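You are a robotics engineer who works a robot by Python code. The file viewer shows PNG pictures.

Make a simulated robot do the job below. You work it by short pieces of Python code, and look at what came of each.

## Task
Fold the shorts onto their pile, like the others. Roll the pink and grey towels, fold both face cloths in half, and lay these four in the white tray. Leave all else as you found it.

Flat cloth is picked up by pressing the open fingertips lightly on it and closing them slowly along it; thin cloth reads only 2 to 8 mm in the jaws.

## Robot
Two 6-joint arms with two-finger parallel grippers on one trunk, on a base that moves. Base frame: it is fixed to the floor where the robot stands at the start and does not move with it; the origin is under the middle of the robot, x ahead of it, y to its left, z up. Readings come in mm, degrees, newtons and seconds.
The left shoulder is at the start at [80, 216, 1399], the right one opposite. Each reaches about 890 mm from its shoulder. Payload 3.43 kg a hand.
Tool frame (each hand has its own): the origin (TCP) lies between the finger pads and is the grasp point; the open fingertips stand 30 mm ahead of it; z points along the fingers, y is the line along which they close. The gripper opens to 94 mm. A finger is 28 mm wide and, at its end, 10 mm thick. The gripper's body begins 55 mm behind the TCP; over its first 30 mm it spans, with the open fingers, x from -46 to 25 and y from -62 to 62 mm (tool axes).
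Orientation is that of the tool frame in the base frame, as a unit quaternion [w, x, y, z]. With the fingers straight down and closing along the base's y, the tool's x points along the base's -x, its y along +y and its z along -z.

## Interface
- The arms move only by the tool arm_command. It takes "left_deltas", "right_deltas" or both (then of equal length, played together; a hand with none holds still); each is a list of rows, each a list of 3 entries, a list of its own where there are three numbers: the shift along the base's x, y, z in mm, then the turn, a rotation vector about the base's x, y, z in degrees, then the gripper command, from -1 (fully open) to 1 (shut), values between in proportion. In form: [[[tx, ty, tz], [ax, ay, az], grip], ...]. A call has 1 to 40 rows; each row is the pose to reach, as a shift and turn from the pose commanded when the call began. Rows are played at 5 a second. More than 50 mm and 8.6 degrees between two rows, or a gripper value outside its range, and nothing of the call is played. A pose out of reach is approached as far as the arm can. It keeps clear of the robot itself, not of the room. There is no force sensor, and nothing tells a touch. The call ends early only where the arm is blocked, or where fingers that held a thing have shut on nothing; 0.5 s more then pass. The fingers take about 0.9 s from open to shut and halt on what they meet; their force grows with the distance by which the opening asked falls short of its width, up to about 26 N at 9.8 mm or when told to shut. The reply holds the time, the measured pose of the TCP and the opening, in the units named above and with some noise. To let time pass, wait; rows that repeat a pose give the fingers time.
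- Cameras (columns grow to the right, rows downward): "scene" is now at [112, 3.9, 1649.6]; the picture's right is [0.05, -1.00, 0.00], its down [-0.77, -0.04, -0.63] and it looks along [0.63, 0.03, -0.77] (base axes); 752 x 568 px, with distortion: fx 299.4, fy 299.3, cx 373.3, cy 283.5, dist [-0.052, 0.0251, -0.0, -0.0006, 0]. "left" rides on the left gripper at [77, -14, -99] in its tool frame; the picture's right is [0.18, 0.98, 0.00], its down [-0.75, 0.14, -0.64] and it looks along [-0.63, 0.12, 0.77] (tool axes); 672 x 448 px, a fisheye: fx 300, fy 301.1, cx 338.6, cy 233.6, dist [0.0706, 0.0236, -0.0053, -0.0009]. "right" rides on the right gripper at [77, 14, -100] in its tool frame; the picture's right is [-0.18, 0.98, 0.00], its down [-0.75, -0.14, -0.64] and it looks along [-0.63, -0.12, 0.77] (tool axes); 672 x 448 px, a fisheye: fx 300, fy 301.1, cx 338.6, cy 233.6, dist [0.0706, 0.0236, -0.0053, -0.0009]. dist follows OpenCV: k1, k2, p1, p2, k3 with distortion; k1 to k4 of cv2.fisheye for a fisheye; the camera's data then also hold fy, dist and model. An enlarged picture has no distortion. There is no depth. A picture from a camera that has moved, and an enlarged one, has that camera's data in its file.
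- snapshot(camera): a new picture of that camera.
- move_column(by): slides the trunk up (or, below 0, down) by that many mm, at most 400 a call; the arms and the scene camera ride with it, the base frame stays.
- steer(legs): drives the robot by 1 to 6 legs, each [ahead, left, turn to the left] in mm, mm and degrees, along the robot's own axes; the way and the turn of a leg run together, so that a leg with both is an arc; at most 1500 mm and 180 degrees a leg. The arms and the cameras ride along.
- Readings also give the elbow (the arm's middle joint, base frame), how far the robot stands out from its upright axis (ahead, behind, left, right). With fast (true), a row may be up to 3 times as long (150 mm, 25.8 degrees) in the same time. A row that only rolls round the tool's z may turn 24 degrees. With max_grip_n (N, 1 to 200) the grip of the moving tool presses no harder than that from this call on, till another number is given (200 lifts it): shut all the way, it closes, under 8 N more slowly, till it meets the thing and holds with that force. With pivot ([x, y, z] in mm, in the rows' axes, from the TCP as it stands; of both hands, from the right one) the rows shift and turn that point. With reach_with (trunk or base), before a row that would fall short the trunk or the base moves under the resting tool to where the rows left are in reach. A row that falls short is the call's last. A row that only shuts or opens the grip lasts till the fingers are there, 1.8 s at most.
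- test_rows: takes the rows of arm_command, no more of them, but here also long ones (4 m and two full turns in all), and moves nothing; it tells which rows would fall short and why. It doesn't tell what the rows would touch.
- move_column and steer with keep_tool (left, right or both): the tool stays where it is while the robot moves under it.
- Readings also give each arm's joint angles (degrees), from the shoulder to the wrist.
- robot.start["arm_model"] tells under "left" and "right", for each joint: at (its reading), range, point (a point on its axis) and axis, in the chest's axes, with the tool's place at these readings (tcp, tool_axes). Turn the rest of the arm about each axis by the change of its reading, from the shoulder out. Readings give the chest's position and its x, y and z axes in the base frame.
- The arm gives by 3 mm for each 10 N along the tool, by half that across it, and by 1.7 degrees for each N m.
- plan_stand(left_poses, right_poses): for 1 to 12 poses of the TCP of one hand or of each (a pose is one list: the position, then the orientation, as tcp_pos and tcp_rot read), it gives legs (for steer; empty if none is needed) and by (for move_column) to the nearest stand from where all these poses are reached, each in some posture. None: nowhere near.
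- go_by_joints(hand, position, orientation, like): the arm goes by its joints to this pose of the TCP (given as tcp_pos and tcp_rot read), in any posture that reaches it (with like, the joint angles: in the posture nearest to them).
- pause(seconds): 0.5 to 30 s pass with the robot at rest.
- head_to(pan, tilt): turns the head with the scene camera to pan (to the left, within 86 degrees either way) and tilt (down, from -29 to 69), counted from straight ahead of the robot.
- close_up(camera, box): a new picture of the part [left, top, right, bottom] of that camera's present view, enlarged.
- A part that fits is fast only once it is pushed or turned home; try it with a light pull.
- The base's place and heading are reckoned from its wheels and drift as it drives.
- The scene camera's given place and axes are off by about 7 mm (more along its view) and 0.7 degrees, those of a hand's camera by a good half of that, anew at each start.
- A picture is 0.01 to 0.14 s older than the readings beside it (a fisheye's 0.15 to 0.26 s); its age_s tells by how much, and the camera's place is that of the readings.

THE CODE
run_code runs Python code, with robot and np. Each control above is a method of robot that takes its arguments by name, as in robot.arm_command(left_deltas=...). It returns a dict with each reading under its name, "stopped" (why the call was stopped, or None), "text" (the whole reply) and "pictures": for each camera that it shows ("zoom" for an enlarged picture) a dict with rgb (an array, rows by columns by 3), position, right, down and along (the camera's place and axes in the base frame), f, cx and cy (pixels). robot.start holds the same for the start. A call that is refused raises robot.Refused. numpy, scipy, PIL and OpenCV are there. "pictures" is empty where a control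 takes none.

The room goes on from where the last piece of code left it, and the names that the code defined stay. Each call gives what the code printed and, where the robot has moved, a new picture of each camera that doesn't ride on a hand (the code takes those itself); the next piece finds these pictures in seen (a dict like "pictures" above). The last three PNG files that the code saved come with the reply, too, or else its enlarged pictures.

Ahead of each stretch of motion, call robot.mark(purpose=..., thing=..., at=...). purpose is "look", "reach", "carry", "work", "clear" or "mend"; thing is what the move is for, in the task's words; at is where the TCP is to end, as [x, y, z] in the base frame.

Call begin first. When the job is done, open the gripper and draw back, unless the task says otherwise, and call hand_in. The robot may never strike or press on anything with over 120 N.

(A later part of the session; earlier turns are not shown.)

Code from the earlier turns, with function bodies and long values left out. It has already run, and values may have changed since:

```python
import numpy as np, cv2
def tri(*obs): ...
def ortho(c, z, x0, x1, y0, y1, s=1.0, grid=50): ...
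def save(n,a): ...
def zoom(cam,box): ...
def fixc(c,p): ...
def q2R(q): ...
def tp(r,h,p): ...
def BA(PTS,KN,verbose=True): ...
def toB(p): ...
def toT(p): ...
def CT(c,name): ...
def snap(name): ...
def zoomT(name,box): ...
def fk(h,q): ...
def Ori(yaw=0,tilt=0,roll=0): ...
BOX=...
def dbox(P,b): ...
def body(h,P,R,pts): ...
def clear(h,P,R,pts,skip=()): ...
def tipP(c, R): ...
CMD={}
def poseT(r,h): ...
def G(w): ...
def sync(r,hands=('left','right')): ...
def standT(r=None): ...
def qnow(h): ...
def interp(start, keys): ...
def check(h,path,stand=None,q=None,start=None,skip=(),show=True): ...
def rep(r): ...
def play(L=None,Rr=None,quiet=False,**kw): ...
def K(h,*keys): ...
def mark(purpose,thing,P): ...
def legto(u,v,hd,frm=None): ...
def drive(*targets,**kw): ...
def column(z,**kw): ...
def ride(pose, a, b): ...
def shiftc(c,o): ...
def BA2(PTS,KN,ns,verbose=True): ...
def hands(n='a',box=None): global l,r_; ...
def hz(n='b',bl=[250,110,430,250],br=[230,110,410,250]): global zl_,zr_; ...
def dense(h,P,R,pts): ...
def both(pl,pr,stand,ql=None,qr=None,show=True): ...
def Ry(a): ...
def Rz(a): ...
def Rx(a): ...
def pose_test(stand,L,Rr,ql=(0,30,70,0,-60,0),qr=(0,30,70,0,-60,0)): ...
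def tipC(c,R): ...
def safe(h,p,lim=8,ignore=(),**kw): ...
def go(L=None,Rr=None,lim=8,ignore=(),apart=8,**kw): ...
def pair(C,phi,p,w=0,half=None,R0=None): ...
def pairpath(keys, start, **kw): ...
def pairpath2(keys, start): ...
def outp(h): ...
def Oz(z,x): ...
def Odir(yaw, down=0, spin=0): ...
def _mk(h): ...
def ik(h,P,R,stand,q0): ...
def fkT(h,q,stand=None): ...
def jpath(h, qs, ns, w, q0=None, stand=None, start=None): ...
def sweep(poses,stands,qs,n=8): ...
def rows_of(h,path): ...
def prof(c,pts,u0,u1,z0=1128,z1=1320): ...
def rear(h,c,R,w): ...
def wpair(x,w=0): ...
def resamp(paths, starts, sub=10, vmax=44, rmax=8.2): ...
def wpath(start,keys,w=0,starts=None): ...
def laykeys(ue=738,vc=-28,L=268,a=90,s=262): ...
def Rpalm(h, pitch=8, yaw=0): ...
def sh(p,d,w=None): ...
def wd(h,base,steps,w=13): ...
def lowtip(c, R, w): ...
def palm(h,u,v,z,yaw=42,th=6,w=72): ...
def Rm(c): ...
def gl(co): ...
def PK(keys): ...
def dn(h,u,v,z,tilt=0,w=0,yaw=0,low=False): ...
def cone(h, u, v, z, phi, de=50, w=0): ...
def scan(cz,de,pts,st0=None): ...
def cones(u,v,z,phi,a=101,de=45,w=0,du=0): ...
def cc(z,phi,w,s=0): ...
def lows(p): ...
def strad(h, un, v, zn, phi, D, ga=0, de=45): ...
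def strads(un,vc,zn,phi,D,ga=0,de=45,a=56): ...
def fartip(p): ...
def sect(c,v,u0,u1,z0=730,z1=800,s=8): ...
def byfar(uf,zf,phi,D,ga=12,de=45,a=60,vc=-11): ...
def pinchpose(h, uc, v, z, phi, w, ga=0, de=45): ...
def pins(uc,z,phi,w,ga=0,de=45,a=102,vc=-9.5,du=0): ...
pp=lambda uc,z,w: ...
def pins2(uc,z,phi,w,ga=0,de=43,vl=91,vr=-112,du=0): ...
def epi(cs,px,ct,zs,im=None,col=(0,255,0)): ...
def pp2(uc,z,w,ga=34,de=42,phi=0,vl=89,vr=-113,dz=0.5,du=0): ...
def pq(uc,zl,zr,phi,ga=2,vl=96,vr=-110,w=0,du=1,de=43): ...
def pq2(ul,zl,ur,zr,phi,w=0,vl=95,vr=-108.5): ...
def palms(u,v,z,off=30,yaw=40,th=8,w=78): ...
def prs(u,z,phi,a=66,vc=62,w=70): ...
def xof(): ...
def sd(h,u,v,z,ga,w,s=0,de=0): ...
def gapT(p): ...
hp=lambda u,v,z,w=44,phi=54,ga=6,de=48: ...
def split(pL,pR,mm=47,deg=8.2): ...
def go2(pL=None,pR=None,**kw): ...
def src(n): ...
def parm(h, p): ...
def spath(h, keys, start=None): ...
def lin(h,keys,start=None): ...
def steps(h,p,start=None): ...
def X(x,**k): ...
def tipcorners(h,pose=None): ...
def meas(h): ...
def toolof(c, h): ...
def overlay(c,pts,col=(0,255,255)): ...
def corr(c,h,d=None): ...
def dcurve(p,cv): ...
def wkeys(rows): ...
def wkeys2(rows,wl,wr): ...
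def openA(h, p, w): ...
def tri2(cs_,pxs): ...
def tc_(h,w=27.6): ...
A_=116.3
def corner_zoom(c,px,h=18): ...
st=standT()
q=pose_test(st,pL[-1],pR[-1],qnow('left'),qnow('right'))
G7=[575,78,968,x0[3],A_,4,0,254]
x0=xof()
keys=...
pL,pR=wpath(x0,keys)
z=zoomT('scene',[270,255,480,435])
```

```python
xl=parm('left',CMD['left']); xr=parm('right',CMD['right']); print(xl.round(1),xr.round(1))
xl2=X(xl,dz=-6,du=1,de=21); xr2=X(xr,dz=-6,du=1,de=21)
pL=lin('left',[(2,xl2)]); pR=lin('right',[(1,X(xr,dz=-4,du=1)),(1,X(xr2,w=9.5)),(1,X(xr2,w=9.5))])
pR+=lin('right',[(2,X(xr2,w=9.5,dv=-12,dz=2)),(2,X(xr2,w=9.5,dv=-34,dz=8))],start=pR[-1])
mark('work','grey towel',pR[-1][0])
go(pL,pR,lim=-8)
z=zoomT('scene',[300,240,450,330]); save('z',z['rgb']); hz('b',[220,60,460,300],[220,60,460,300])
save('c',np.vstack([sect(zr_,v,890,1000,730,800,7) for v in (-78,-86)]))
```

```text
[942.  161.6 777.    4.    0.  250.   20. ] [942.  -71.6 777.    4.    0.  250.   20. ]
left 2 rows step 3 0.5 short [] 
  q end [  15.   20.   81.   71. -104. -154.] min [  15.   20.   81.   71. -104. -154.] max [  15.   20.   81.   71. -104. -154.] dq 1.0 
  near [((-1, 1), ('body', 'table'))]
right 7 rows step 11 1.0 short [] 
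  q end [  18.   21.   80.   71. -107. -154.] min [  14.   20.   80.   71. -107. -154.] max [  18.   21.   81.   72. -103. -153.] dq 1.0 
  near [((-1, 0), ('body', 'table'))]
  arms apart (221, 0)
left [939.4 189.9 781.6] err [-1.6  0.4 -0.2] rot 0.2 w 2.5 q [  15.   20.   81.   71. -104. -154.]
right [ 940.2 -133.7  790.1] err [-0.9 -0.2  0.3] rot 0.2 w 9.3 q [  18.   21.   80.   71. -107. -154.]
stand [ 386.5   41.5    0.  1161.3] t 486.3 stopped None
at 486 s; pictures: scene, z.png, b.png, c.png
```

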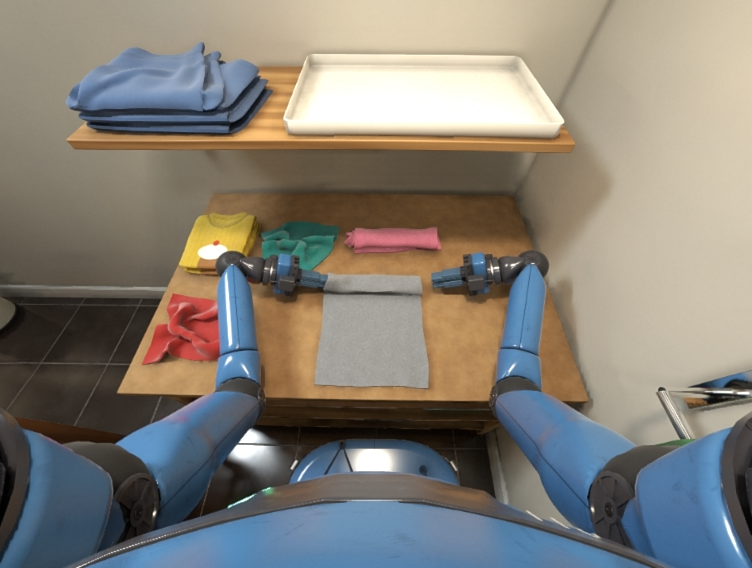

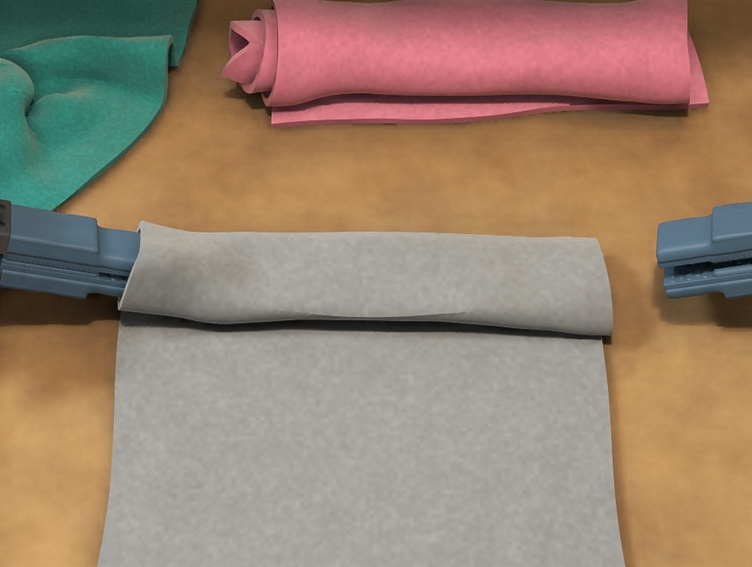

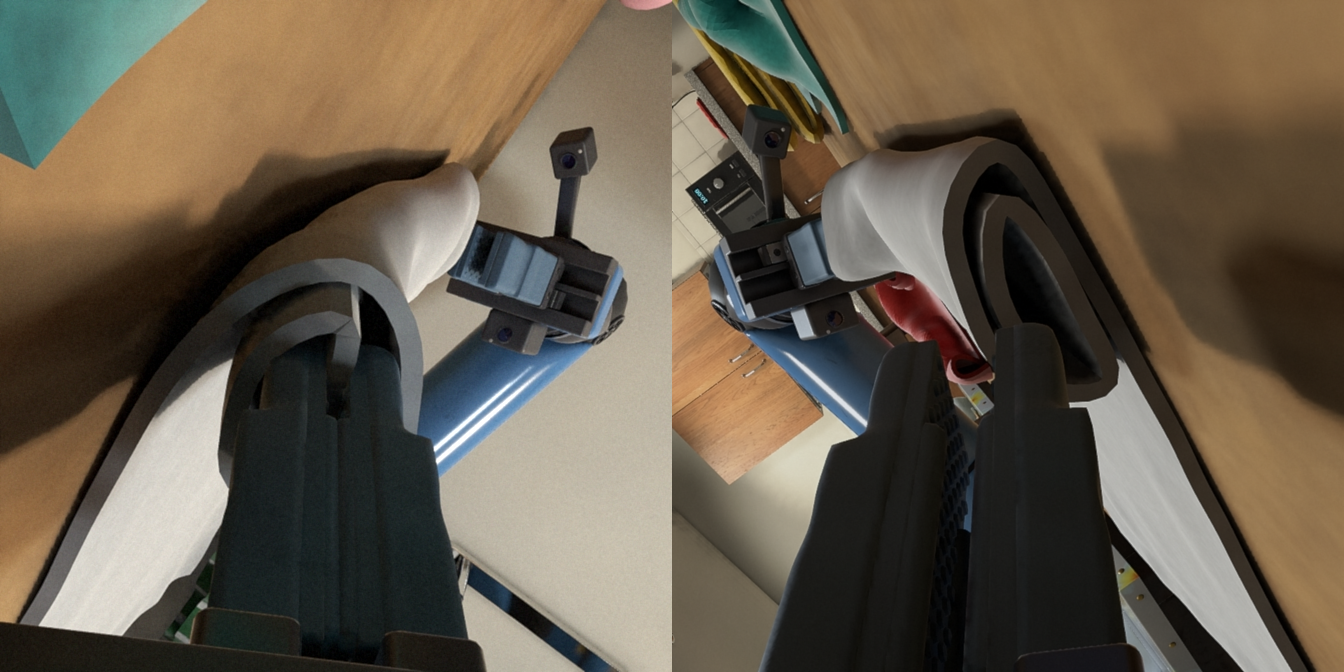

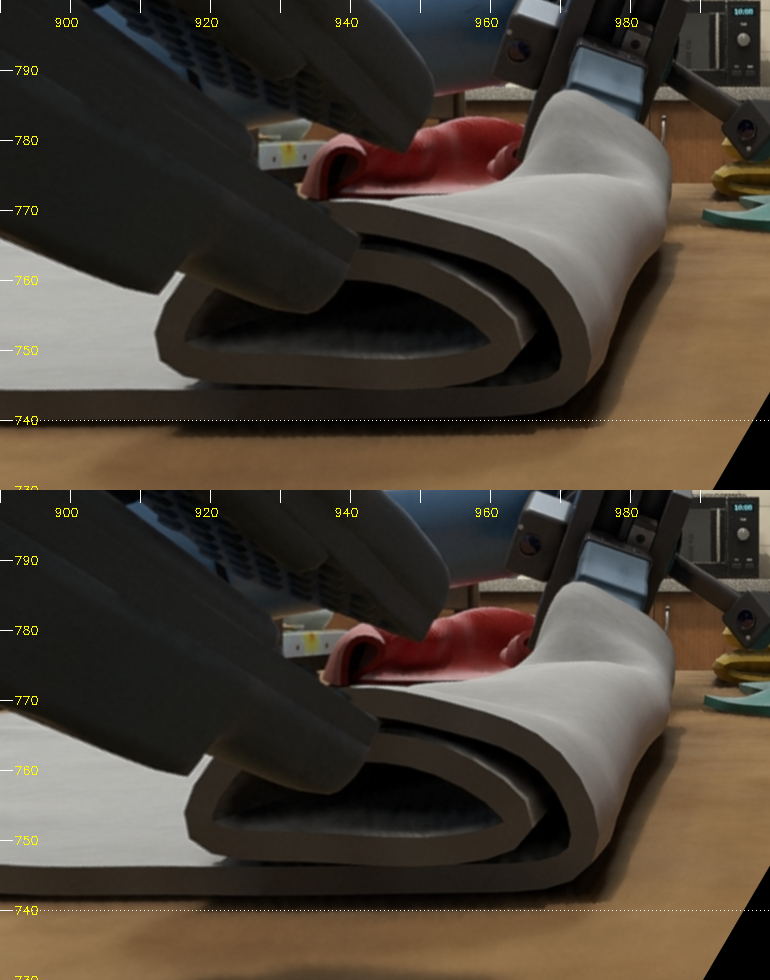

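```python
pR=spath('right',[(2,[943,-108,808,4,22,230,21]),(3,[943,-110,822,4,40,165,21]),(5,[943,-110,805,4,74,52,21]),(3,[943.5,-100,772,4,80,-4,21]),(2,[944,-80,763,4,80,-10,21]),(2,[944,-62,761.5,4,78,-10,21])])
b=parm('right',pR[-1])
pR+=lin('right',[(1,X(b,w=58,dz=-1)),(1,X(b,w=42,dz=1)),(1,X(b,w=26,dz=5)),(1,X(b,w=10,dz=9)),(1,X(b,w=10,dz=10))],start=pR[-1])
print(max(s[1] for s in steps('right',pR)),[lows(p).min() for p in pR])
mark('reach','grey towel',pR[-1][0])
go(None,pR,lim=-9,fast=True)
z=zoomT('scene',[300,240,450,330]); save('z',z['rgb']); hz('b',[220,60,460,300],[220,80,440,300])
```

```text
23.7 [np.float64(773.7), np.float64(785.2), np.float64(792.7), np.float64(795.2), np.float64(798.8), np.float64(792.4), np.float64(782.1), np.float64(775.2), np.float64(766.7), np.float64(763.0), np.float64(762.5), np.float64(763.5), np.float64(756.6), np.float64(747.6), np.float64(742.9), np.float64(741.9), np.float64(741.6), np.float64(742.2), np.float64(745.5), np.float64(750.8), np.float64(756.1), np.float64(757.1)]
right 22 rows step 17 23.7 short [] 
  q end [  13.   20.   81.   71. -102.  107.] min [  13.   19.   79.   70. -110. -143.] max [  19.   23.   86.   74. -102.  107.] dq 24.0 
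  near [((-1, 17), ('body', 'table')), ((25, 2), ('cam', 'table'))]
  arms apart (212, 21)
left [939.4 189.9 781.7] err [-1.6  0.4 -0.1] rot 0.2 w 2.5 q [  15.   20.   81.   71. -104. -154.]
right [941.4 -89.4 782.4] err [-0.6  0.5  0.1] rot 0.3 w 12.7 q [  13.   19.   82.   70. -102.  107.]
stand [ 386.5   41.5    0.  1161.3] t 491.0 stopped None
at 491 s; pictures: scene, z.png, b.png
```

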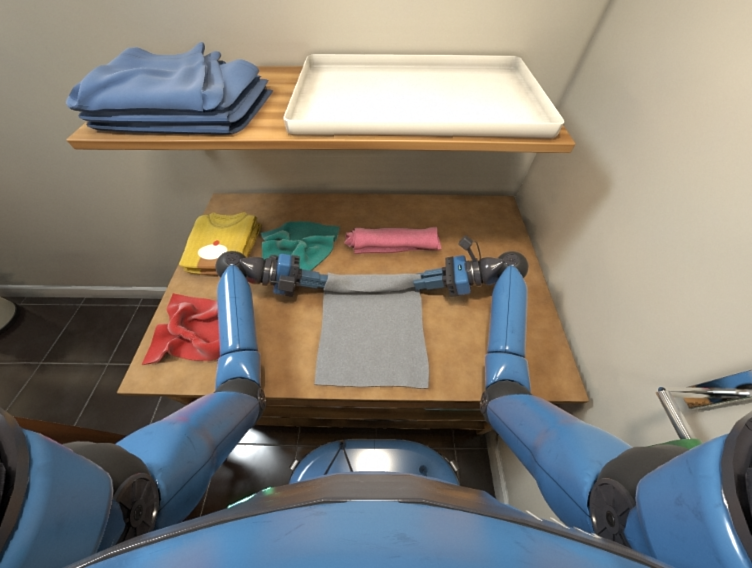

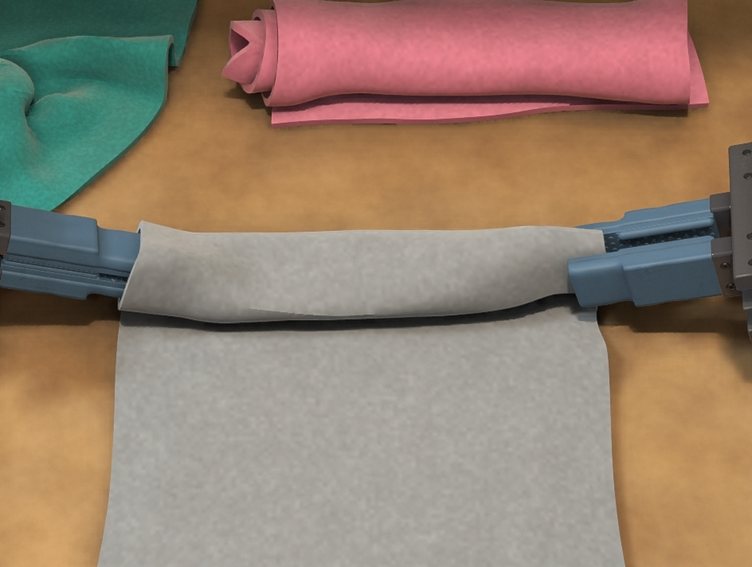

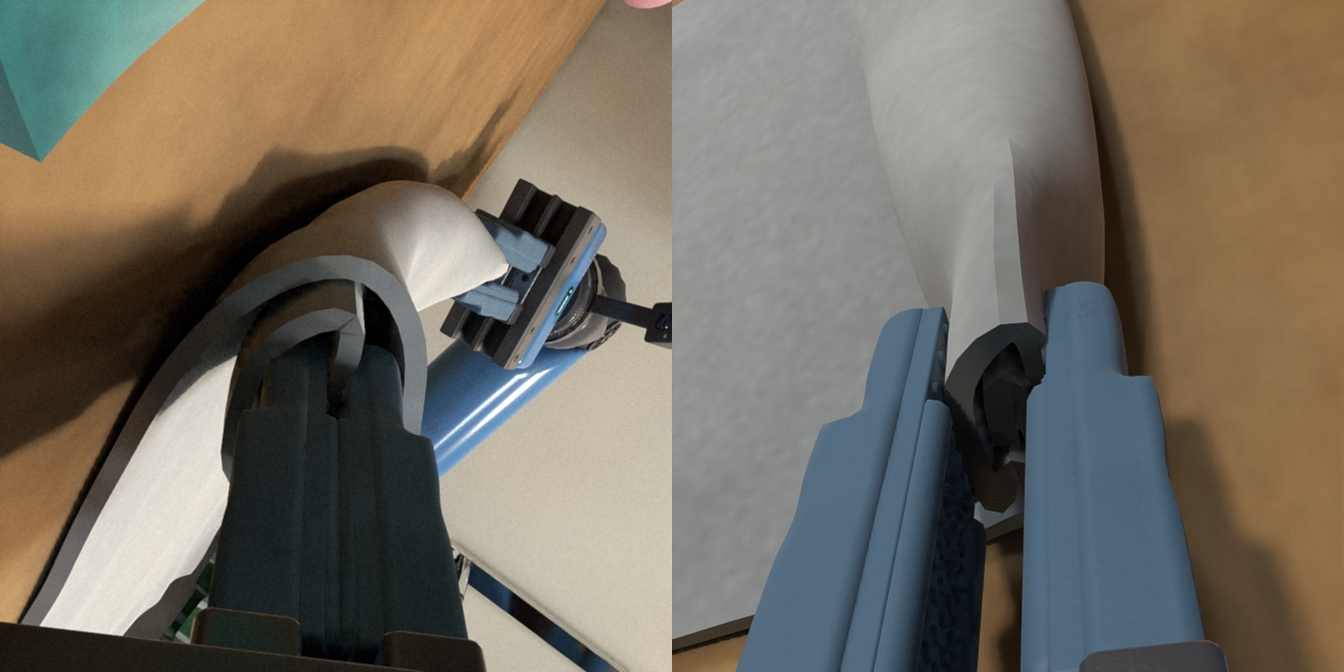

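```python
xl=parm('left',CMD['left'])
pL=lin('left',[(1,X(xl,w=9.5)),(2,X(xl,w=9.5,dv=12,dz=2)),(2,X(xl,w=9.5,dv=33,dz=9))])
pL+=spath('left',[(2,[943,199,812,4,22,230,21]),(3,[943,201,826,4,40,165,21]),(5,[943,201,806,4,74,52,21]),(3,[944,196,774,4,80,-4,21]),(1,[944,190,768,4,80,-9,21])],start=pL[-1])
print(max(s[1] for s in steps('left',pL)),[lows(p).min() for p in pL])
go(pL,None,lim=-9,fast=True)
z=zoomT('scene',[300,240,450,330]); save('z',z['rgb']); hz('b',[220,60,460,300],[220,80,440,300])
zc=corr(zl_,'left'); save('c',np.vstack([sect(zc,v,890,1000,730,800,7) for v in (174,182)]))
```

```text
23.7 [np.float64(748.7), np.float64(749.7), np.float64(750.7), np.float64(754.2), np.float64(757.7), np.float64(776.7), np.float64(789.2), np.float64(796.8), np.float64(799.2), np.float64(802.8), np.float64(796.1), np.float64(785.3), np.float64(777.6), np.float64(768.4), np.float64(764.0), np.float64(763.5), np.float64(764.8), np.float64(758.6), np.float64(748.7)]
left 19 rows step 19 23.7 short [] 
  q end [  18.   22.   78.   71. -106.  103.] min [  15.   20.   78.   71. -111. -154.] max [  19.   23.   86.   74. -104.  103.] dq 24.0 
  near [((-1, 0), ('body', 'table')), ((29, 7), ('cam', 'table'))]
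  arms apart (212, 0)
left [940.9 217.5 778.5] err [-1.2 -0.4 -0.3] rot 0.5 w 79.7 q [  18.   21.   78.   70. -106.  103.]
right [941.3 -89.6 782.1] err [-0.8  0.4 -0.2] rot 0.3 w 12.7 q [  13.   19.   82.   70. -102.  107.]
stand [ 386.4   41.3    0.  1161.3] t 495.6 stopped None
at 496 s; pictures: scene, z.png, b.png, c.png
```

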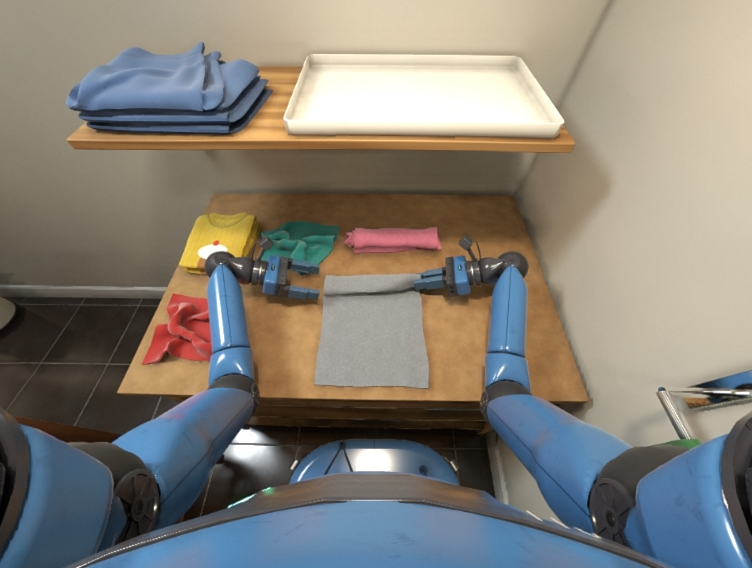

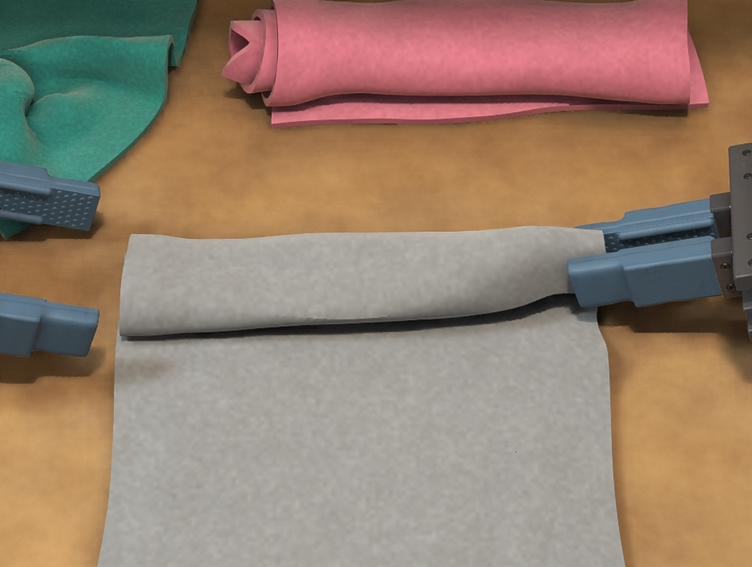

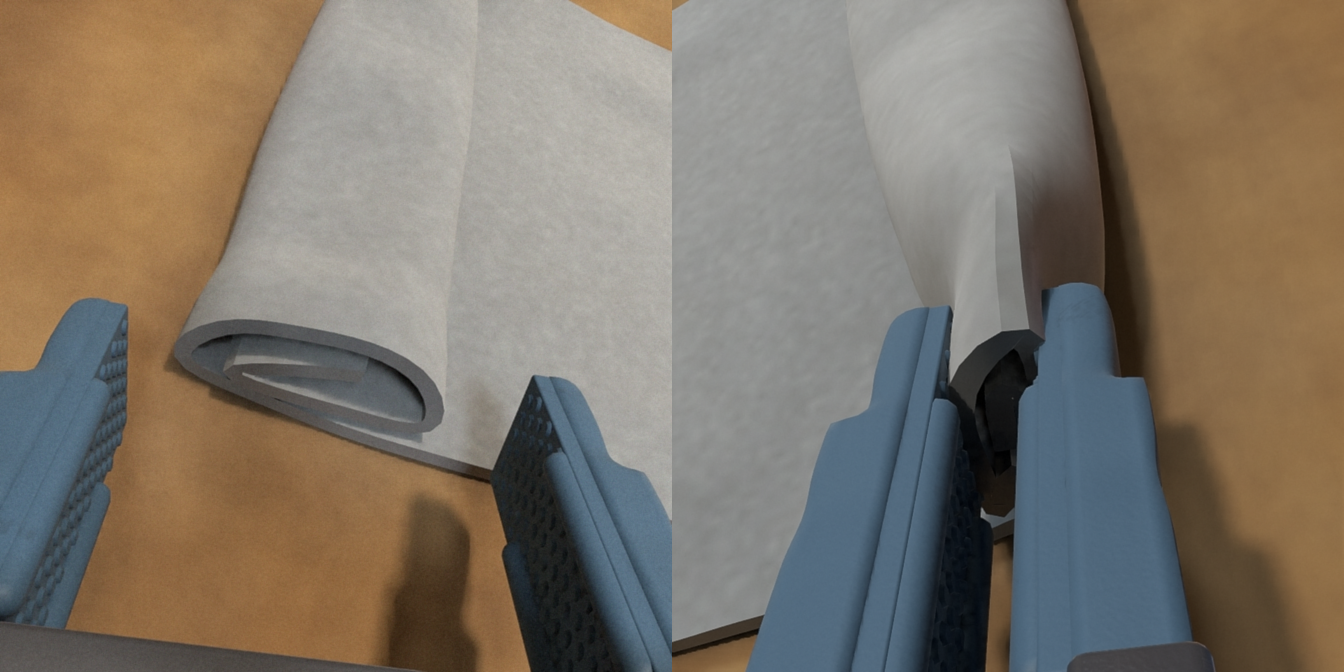

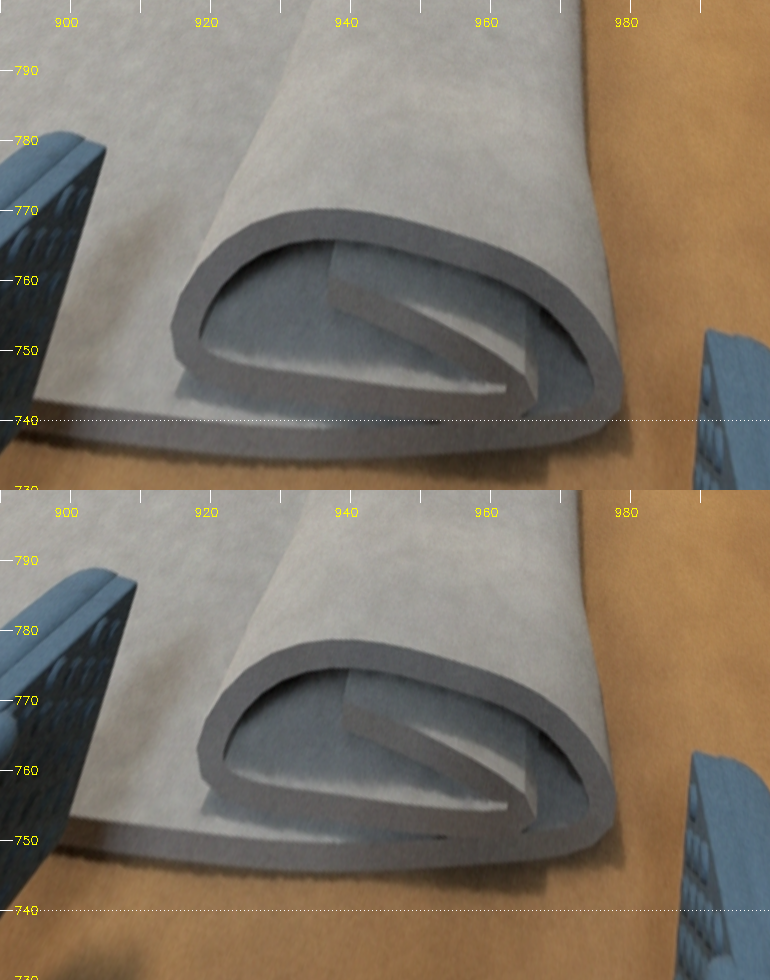

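```python
pL=spath('left',[(1,[947,178,763.5,4,82,-10,21]),(2,[948,159,762,4,80,-10,21])])
b=parm('left',pL[-1])
pL+=lin('left',[(1,X(b,w=60,dz=-1)),(1,X(b,w=42,dz=1)),(1,X(b,w=26,dz=5)),(1,X(b,w=10,dz=9,du=-1)),(1,X(b,w=10,dz=10,du=-1))],start=pL[-1])
print([lows(p).min() for p in pL])
mark('reach','grey towel',pL[-1][0])
go(pL,None,lim=-9)
z=zoomT('scene',[300,240,450,330]); save('z',z['rgb']); hz('b',[230,80,450,300],[220,80,440,300])
```

```text
[np.float64(743.3), np.float64(742.2), np.float64(741.9), np.float64(742.6), np.float64(746.0), np.float64(751.3), np.float64(756.6), np.float64(757.6)]
left 8 rows step 13 1.0 short [] 
  q end [  15.   21.   80.   71. -103.  106.] min [  15.   21.   77.   70. -105.  104.] max [  17.   21.   80.   71. -103.  106.] dq 1.0 
  near [((-1, 3), ('body', 'table'))]
  arms apart (209, 7)
left [943.8 187.1 783.5] err [-1.2  0.1  0.7] rot 0.3 w 11.8 q [  14.   20.   80.   71. -103.  106.]
right [941.4 -89.3 782.7] err [-0.6  0.6  0.4] rot 0.2 w 12.7 q [  13.   19.   82.   70. -102.  107.]
stand [ 386.1   41.5    0.  1161.3] t 498.0 stopped None
at 498 s; pictures: scene, z.png, b.png
```

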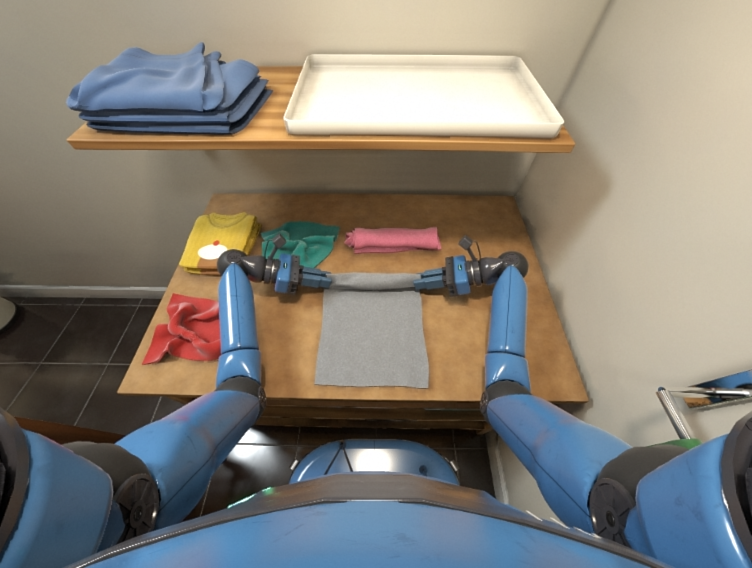

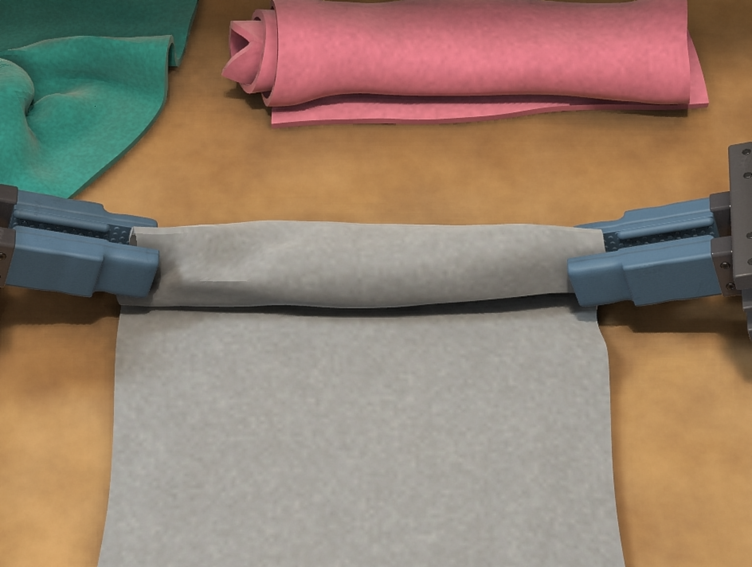

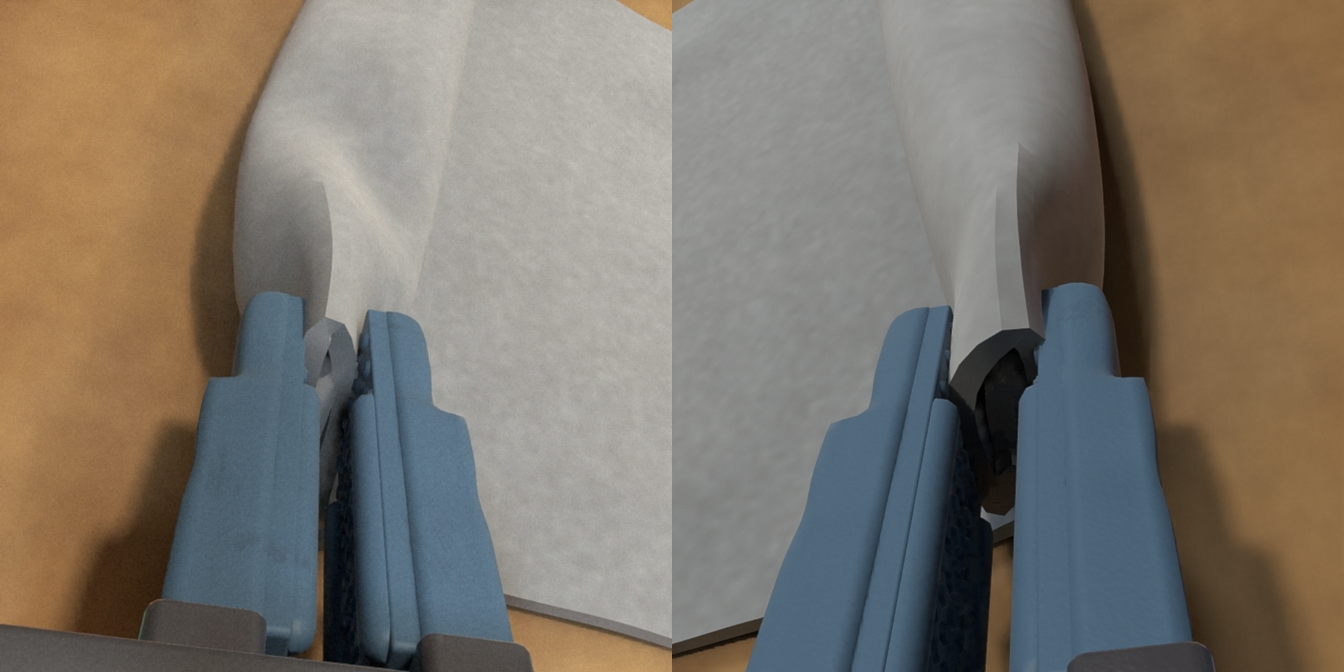

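```python
xl=parm('left',CMD['left']); xr=parm('right',CMD['right']); print(xl.round(1),xr.round(1))
pL,pR=wkeys2([(3,(945,944),49,111.5,792,3,(12,12),14),(6,(932,932),50,112,820,3,(95,95),9),(6,(918,918),50,112,834,3,(180,180),9),(3,(922,922),50,112,822,3,(222,222),12),(3,(938,938),50,112,792,4,(254,254),17),(2,(947,947),50,112,773,4,(263,263),20)],7,7)
print(max(s[1] for s in steps('left',pL)),[lows(p).min() for p in pL])
mark('work','grey towel',pR[-1][0])
go(pL,pR,lim=-8,fast=True)
z=zoomT('scene',[300,240,450,360]); save('z',z['rgb']); hz('b',[220,60,460,300],[220,60,460,300])
save('o',ortho(z,744,760,1060,-130,230,2.0,50))
```

```text
[947. 159. 772.   4.  10. -10.  21.] [944.  -62.  771.5   4.   10.  -10.   21. ]
15.3 [np.float64(765.9), np.float64(772.7), np.float64(776.9), np.float64(779.1), np.float64(774.9), np.float64(772.4), np.float64(772.9), np.float64(777.2), np.float64(781.0), np.float64(780.8), np.float64(784.0), np.float64(790.4), np.float64(785.0), np.float64(779.8), np.float64(778.1), np.float64(779.9), np.float64(785.3), np.float64(788.1), np.float64(779.2), np.float64(770.5), np.float64(763.4), np.float64(757.6), np.float64(751.6)]
left 23 rows step 12 15.3 short [] 
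  q end [  15.   21.   79.   72. -104. -167.] min [  15.   17.   78.   72. -106. -167.] max [  17.   21.   87.   85. -104.  100.] dq 15.0 
  near [((1, 22), ('body', 'table')), ((5, 15), ('cam', 'table'))]
right 23 rows step 12 15.3 short [] 
  q end [  13.   20.   80.   71. -102. -166.] min [  13.   17.   79.   71. -104. -166.] max [  15.   20.   88.   84. -102.  101.] dq 15.0 
  near [((1, 22), ('body', 'table')), ((5, 15), ('cam', 'table'))]
  arms apart (210, 0)
left [944.  190.6 783. ] err [-1.   0.4 -0.3] rot 0.4 w 9.9 q [  15.   21.   79.   72. -104. -168.]
right [944.6 -90.2 783.4] err [-0.4 -0.1  0.1] rot 0.4 w 10.2 q [  13.   20.   80.   71. -102. -166.]
stand [ 386.7   41.5    0.  1161.3] t 503.2 stopped None
at 504 s; pictures: scene, z.png, b.png, o.png
```

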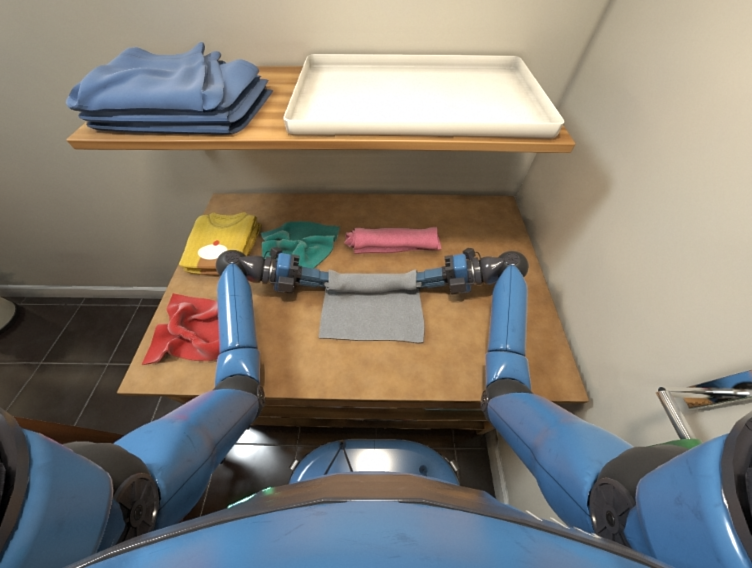

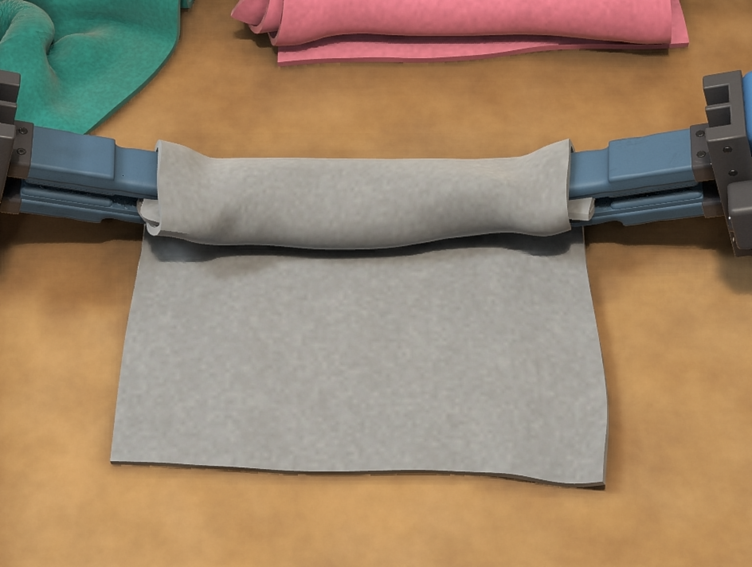

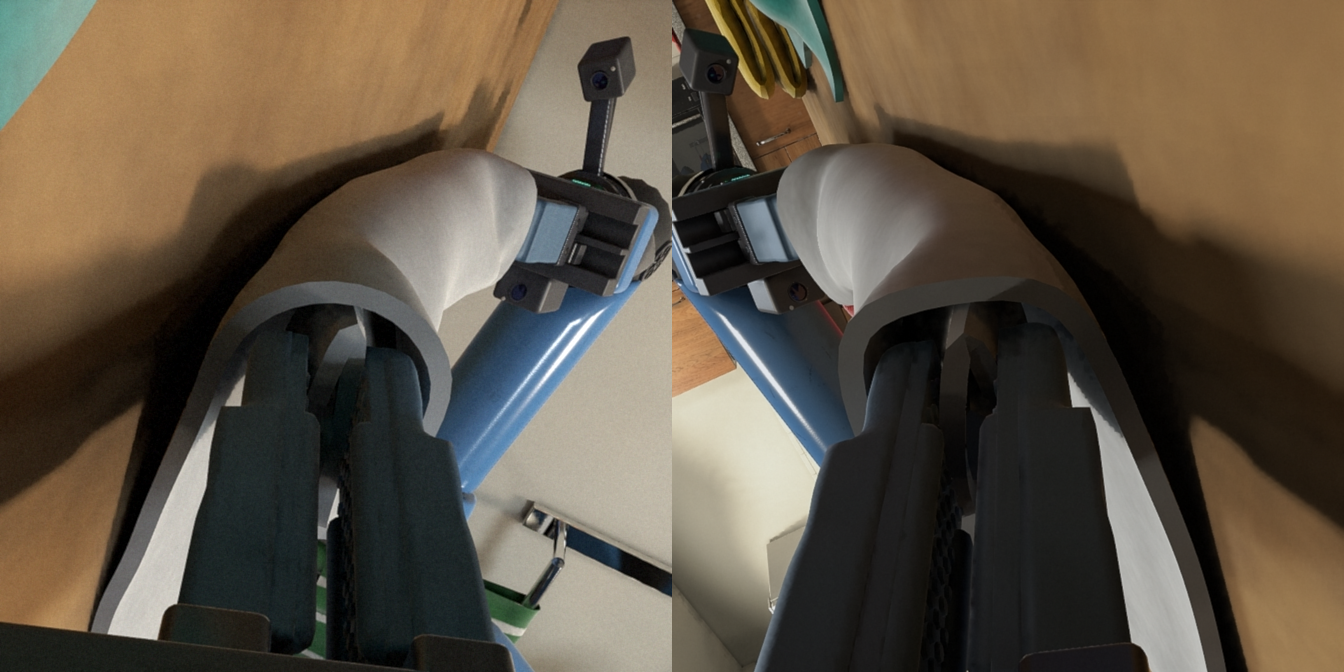

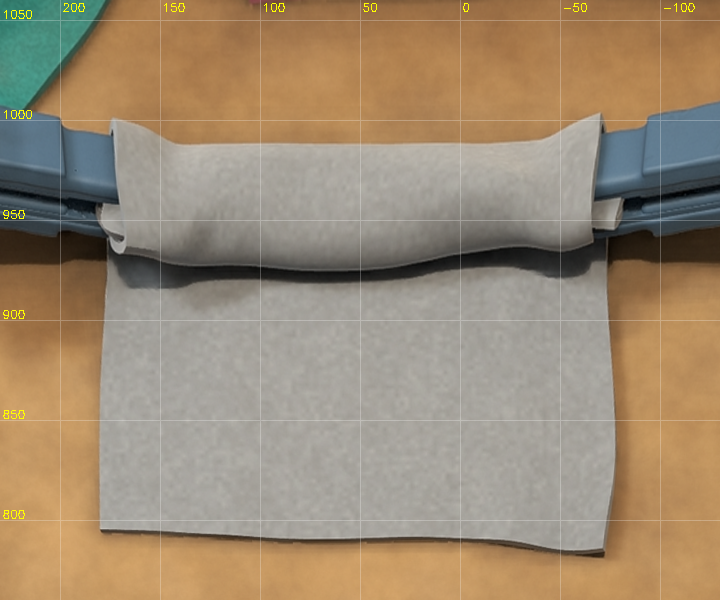

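```python
xl=parm('left',CMD['left']); xr=parm('right',CMD['right']); print(xl.round(1),xr.round(1))
xl2=X(xl,dz=-4,de=21); xr2=X(xr,dz=-3,de=21)
pL=lin('left',[(2,xl2)]); pR=lin('right',[(1,X(xr2,w=18)),(1,X(xr2,w=18))])
pR+=lin('right',[(2,X(xr2,w=18,dv=-12,dz=2)),(2,X(xr2,w=18,dv=-34,dz=8))],start=pR[-1])
go(pL,pR,lim=-8)
z=zoomT('scene',[300,240,450,330]); save('z',z['rgb']); hz('b',[220,60,460,300],[220,60,460,300])
save('c',np.vstack([sect(zr_,v,890,1000,730,800,7) for v in (-74,-82)]))
```

```text
[947. 162. 773.   4.   7. 263.  20.] [947. -62. 773.   4.   7. 263.  20.]
left 2 rows step 2 0.5 short [] 
  q end [  15.   21.   79.   71. -104. -168.] min [  15.   21.   79.   71. -104. -168.] max [  15.   21.   79.   71. -104. -167.] dq 1.0 
  near [((-1, 1), ('body', 'table'))]
right 6 rows step 11 1.0 short [] 
  q end [  17.   22.   79.   71. -106. -167.] min [  13.   20.   79.   71. -106. -167.] max [  17.   22.   80.   71. -102. -166.] dq 1.0 
  near [((0, 0), ('body', 'table'))]
  arms apart (212, 1)
left [943.8 190.  779.3] err [-1.2  0.  -0.5] rot 0.3 w 9.9 q [  15.   21.   79.   71. -104. -168.]
right [ 944.3 -124.   789.1] err [-0.7 -0.   0.3] rot 0.3 w 18.3 q [  17.   22.   80.   71. -106. -167.]
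stand [ 386.5   41.2    0.  1161.3] t 506.1 stopped None
at 506 s; pictures: scene, z.png, b.png, c.png
```

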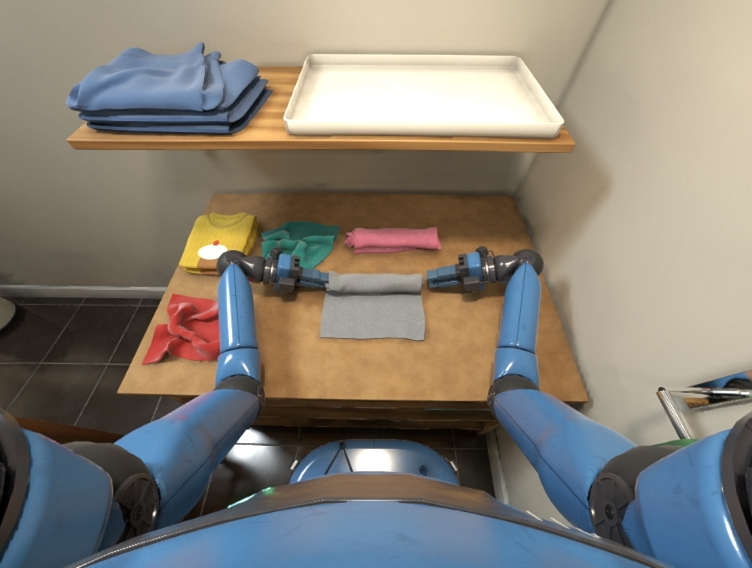

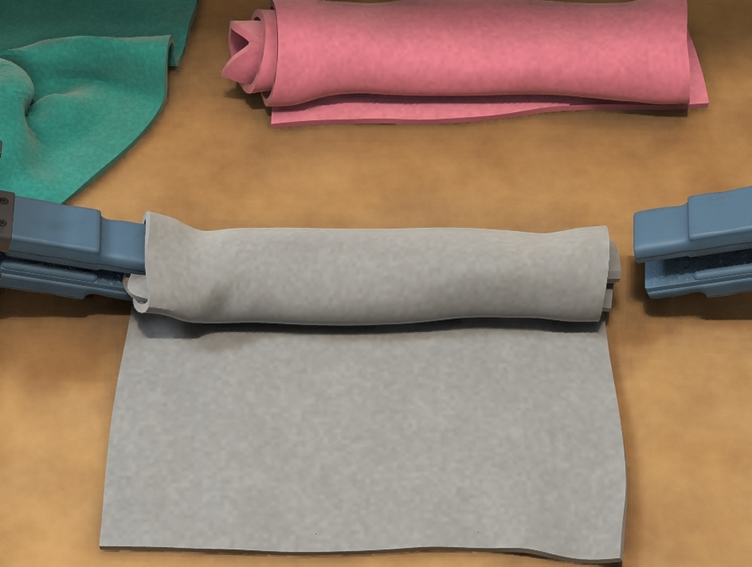

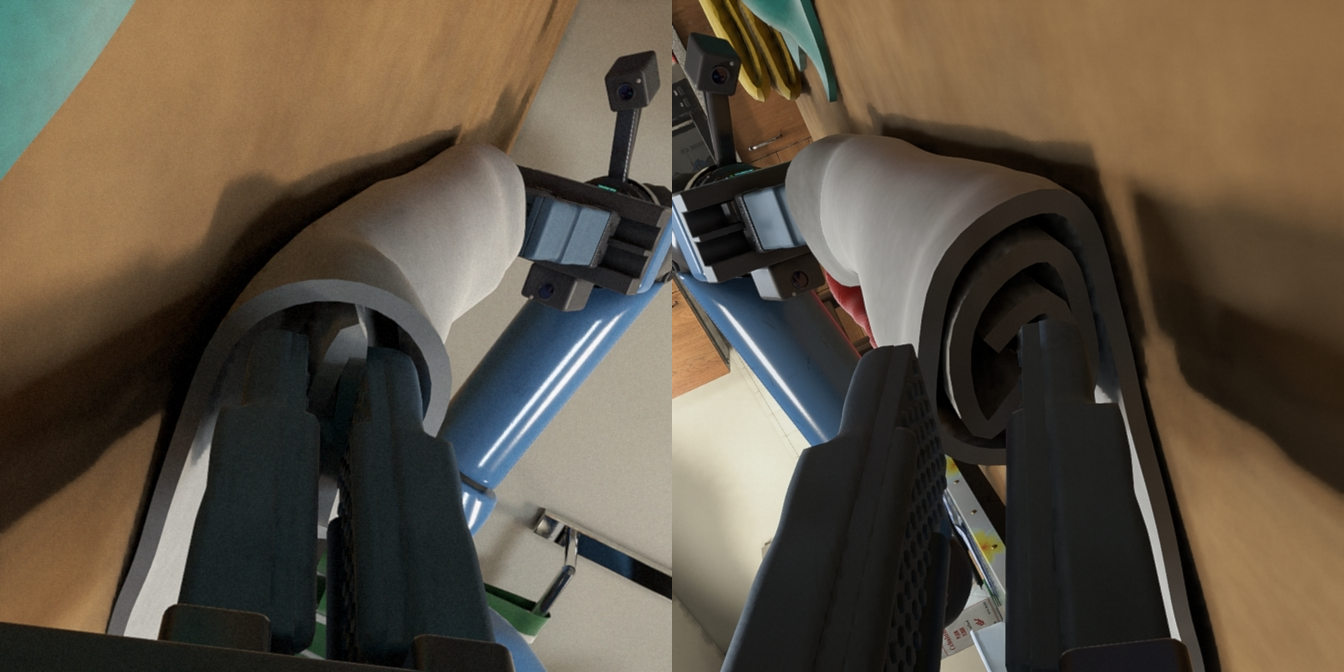

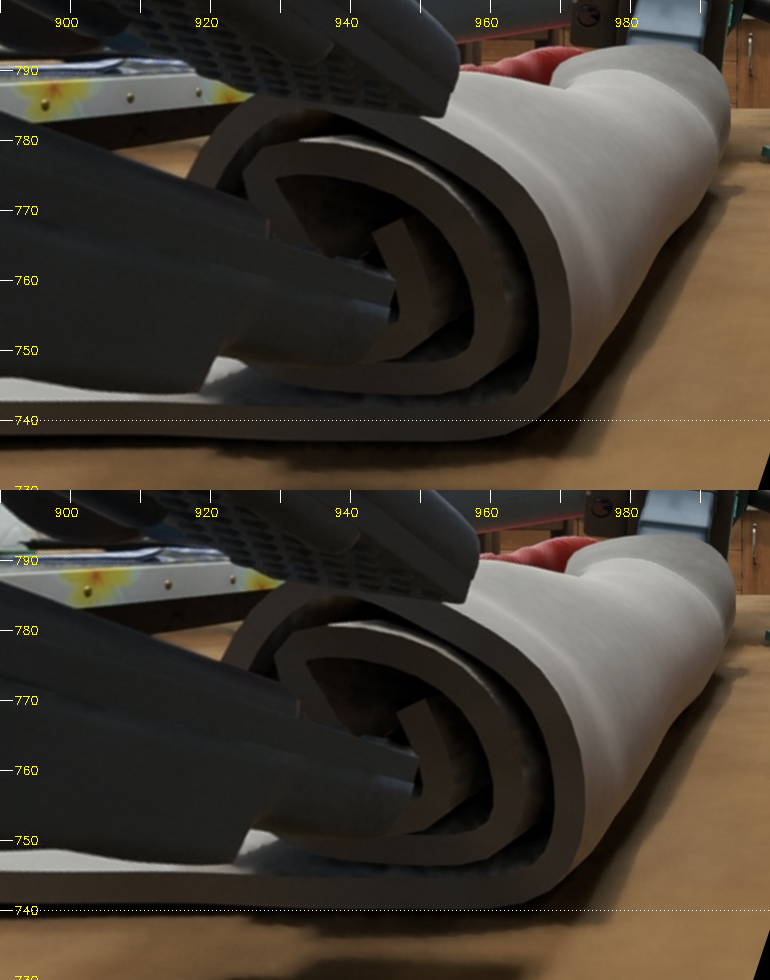

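```python
pR=spath('right',[(2,[947,-102,810,4,28,243,21]),(3,[947,-106,826,4,44,176,21]),(6,[947,-106,808,4,78,38,21]),(3,[947,-98,786,4,86,-24,21]),(2,[947,-78,778,4,86,-30,21]),(2,[947,-58,777,4,84,-30,21])])
b=parm('right',pR[-1])
pR+=lin('right',[(1,X(b,w=64,dz=-4,du=-0.5)),(1,X(b,w=46,dz=-7,du=-1)),(1,X(b,w=28,dz=-8,du=-1)),(1,X(b,w=13,dz=-8,du=-1)),(1,X(b,w=13,dz=-7.5,du=-1))],start=pR[-1])
print(max(s[1] for s in steps('right',pR)),[lows(p).min() for p in pR])
mark('reach','grey towel',pR[-1][0])
go(None,pR,lim=-9,fast=True)
hz('a',[220,60,460,300],[220,60,460,300])
```

```text
24.6 [np.float64(774.5), np.float64(784.5), np.float64(791.7), np.float64(802.6), np.float64(800.5), np.float64(799.7), np.float64(788.2), np.float64(780.0), np.float64(774.1), np.float64(768.4), np.float64(770.3), np.float64(778.6), np.float64(772.1), np.float64(754.8), np.float64(746.8), np.float64(742.7), np.float64(742.2), np.float64(742.2), np.float64(742.9), np.float64(744.1), np.float64(747.3), np.float64(750.8), np.float64(751.3)]
right 23 rows step 19 24.6 short [] 
  q end [  12.   20.   81.   70. -102.  127.] min [  12.   20.   80.   70. -109. -156.] max [  18.   23.   86.   74. -101.  128.] dq 25.0 
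  near [((-7, 20), ('body', 'table')), ((30, 3), ('cam', 'table'))]
  arms apart (208, 22)
left [943.6 190.  779.4] err [-1.4  0.1 -0.4] rot 0.3 w 9.9 q [  15.   21.   79.   71. -104. -168.]
right [943.7 -85.9 780.5] err [-0.4  0.   0.2] rot 0.1 w 16.7 q [  13.   20.   81.   70. -102.  127.]
stand [ 386.2   41.5    0.  1161.3] t 511.5 stopped None
at 512 s; pictures: scene, a.png
```

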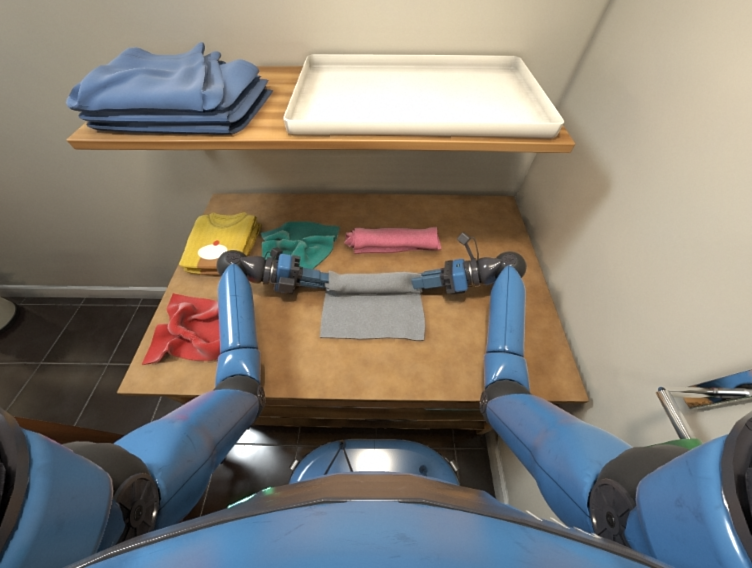

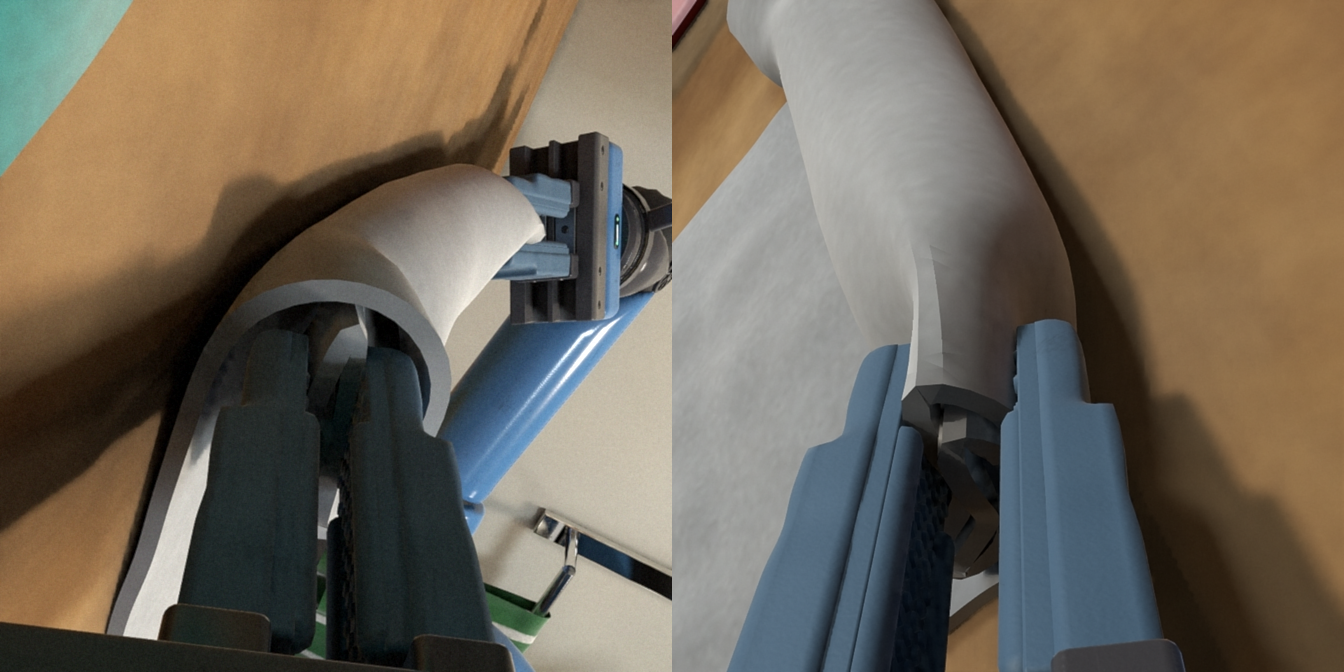

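```python
xl=parm('left',CMD['left'])
pL=lin('left',[(1,X(xl,w=18,dz=1)),(2,X(xl,w=18,dv=12,dz=3)),(2,X(xl,w=18,dv=33,dz=10))])
pL+=spath('left',[(2,[947,200,812,4,28,243,21]),(3,[947,203,828,4,44,176,21]),(6,[947,203,808,4,78,38,21]),(3,[947,197,787,4,86,-24,21]),(1,[947,190,782,4,86,-29,21])],start=pL[-1])
print(max(s[1] for s in steps('left',pL)),[lows(p).min() for p in pL])
go(pL,None,lim=-9,fast=True)
z=zoomT('scene',[300,240,450,330]); save('z',z['rgb']); hz('b',[220,60,460,300],[220,80,440,300])
zc=corr(zl_,'left'); save('c',np.vstack([sect(zc,v,890,1000,730,800,7) for v in (172,180)]))
```

```text
24.4 [np.float64(750.4), np.float64(751.4), np.float64(752.4), np.float64(755.9), np.float64(759.4), np.float64(776.2), np.float64(786.5), np.float64(793.8), np.float64(804.6), np.float64(802.5), np.float64(801.6), np.float64(789.8), np.float64(781.2), np.float64(774.9), np.float64(768.7), np.float64(770.3), np.float64(778.5), np.float64(773.9), np.float64(755.8), np.float64(747.4)]
left 20 rows step 20 24.4 short [] 
  q end [  18.   22.   79.   71. -107.  125.] min [  15.   21.   78.   71. -111. -168.] max [  19.   24.   85.   74. -104.  125.] dq 25.0 
  near [((0, 0), ('body', 'table')), ((32, 8), ('cam', 'table'))]
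  arms apart (208, 0)
left [943.9 217.4 792.6] err [-1.1 -0.5 -0.2] rot 0.0 w 84.6 q [  18.   22.   79.   71. -107.  125.]
right [943.8 -86.1 780.6] err [-0.3 -0.2  0.3] rot 0.1 w 16.4 q [  13.   20.   81.   70. -102.  127.]
stand [ 386.3   41.3    0.  1161.3] t 515.9 stopped None
at 516 s; pictures: scene, z.png, b.png, c.png
```

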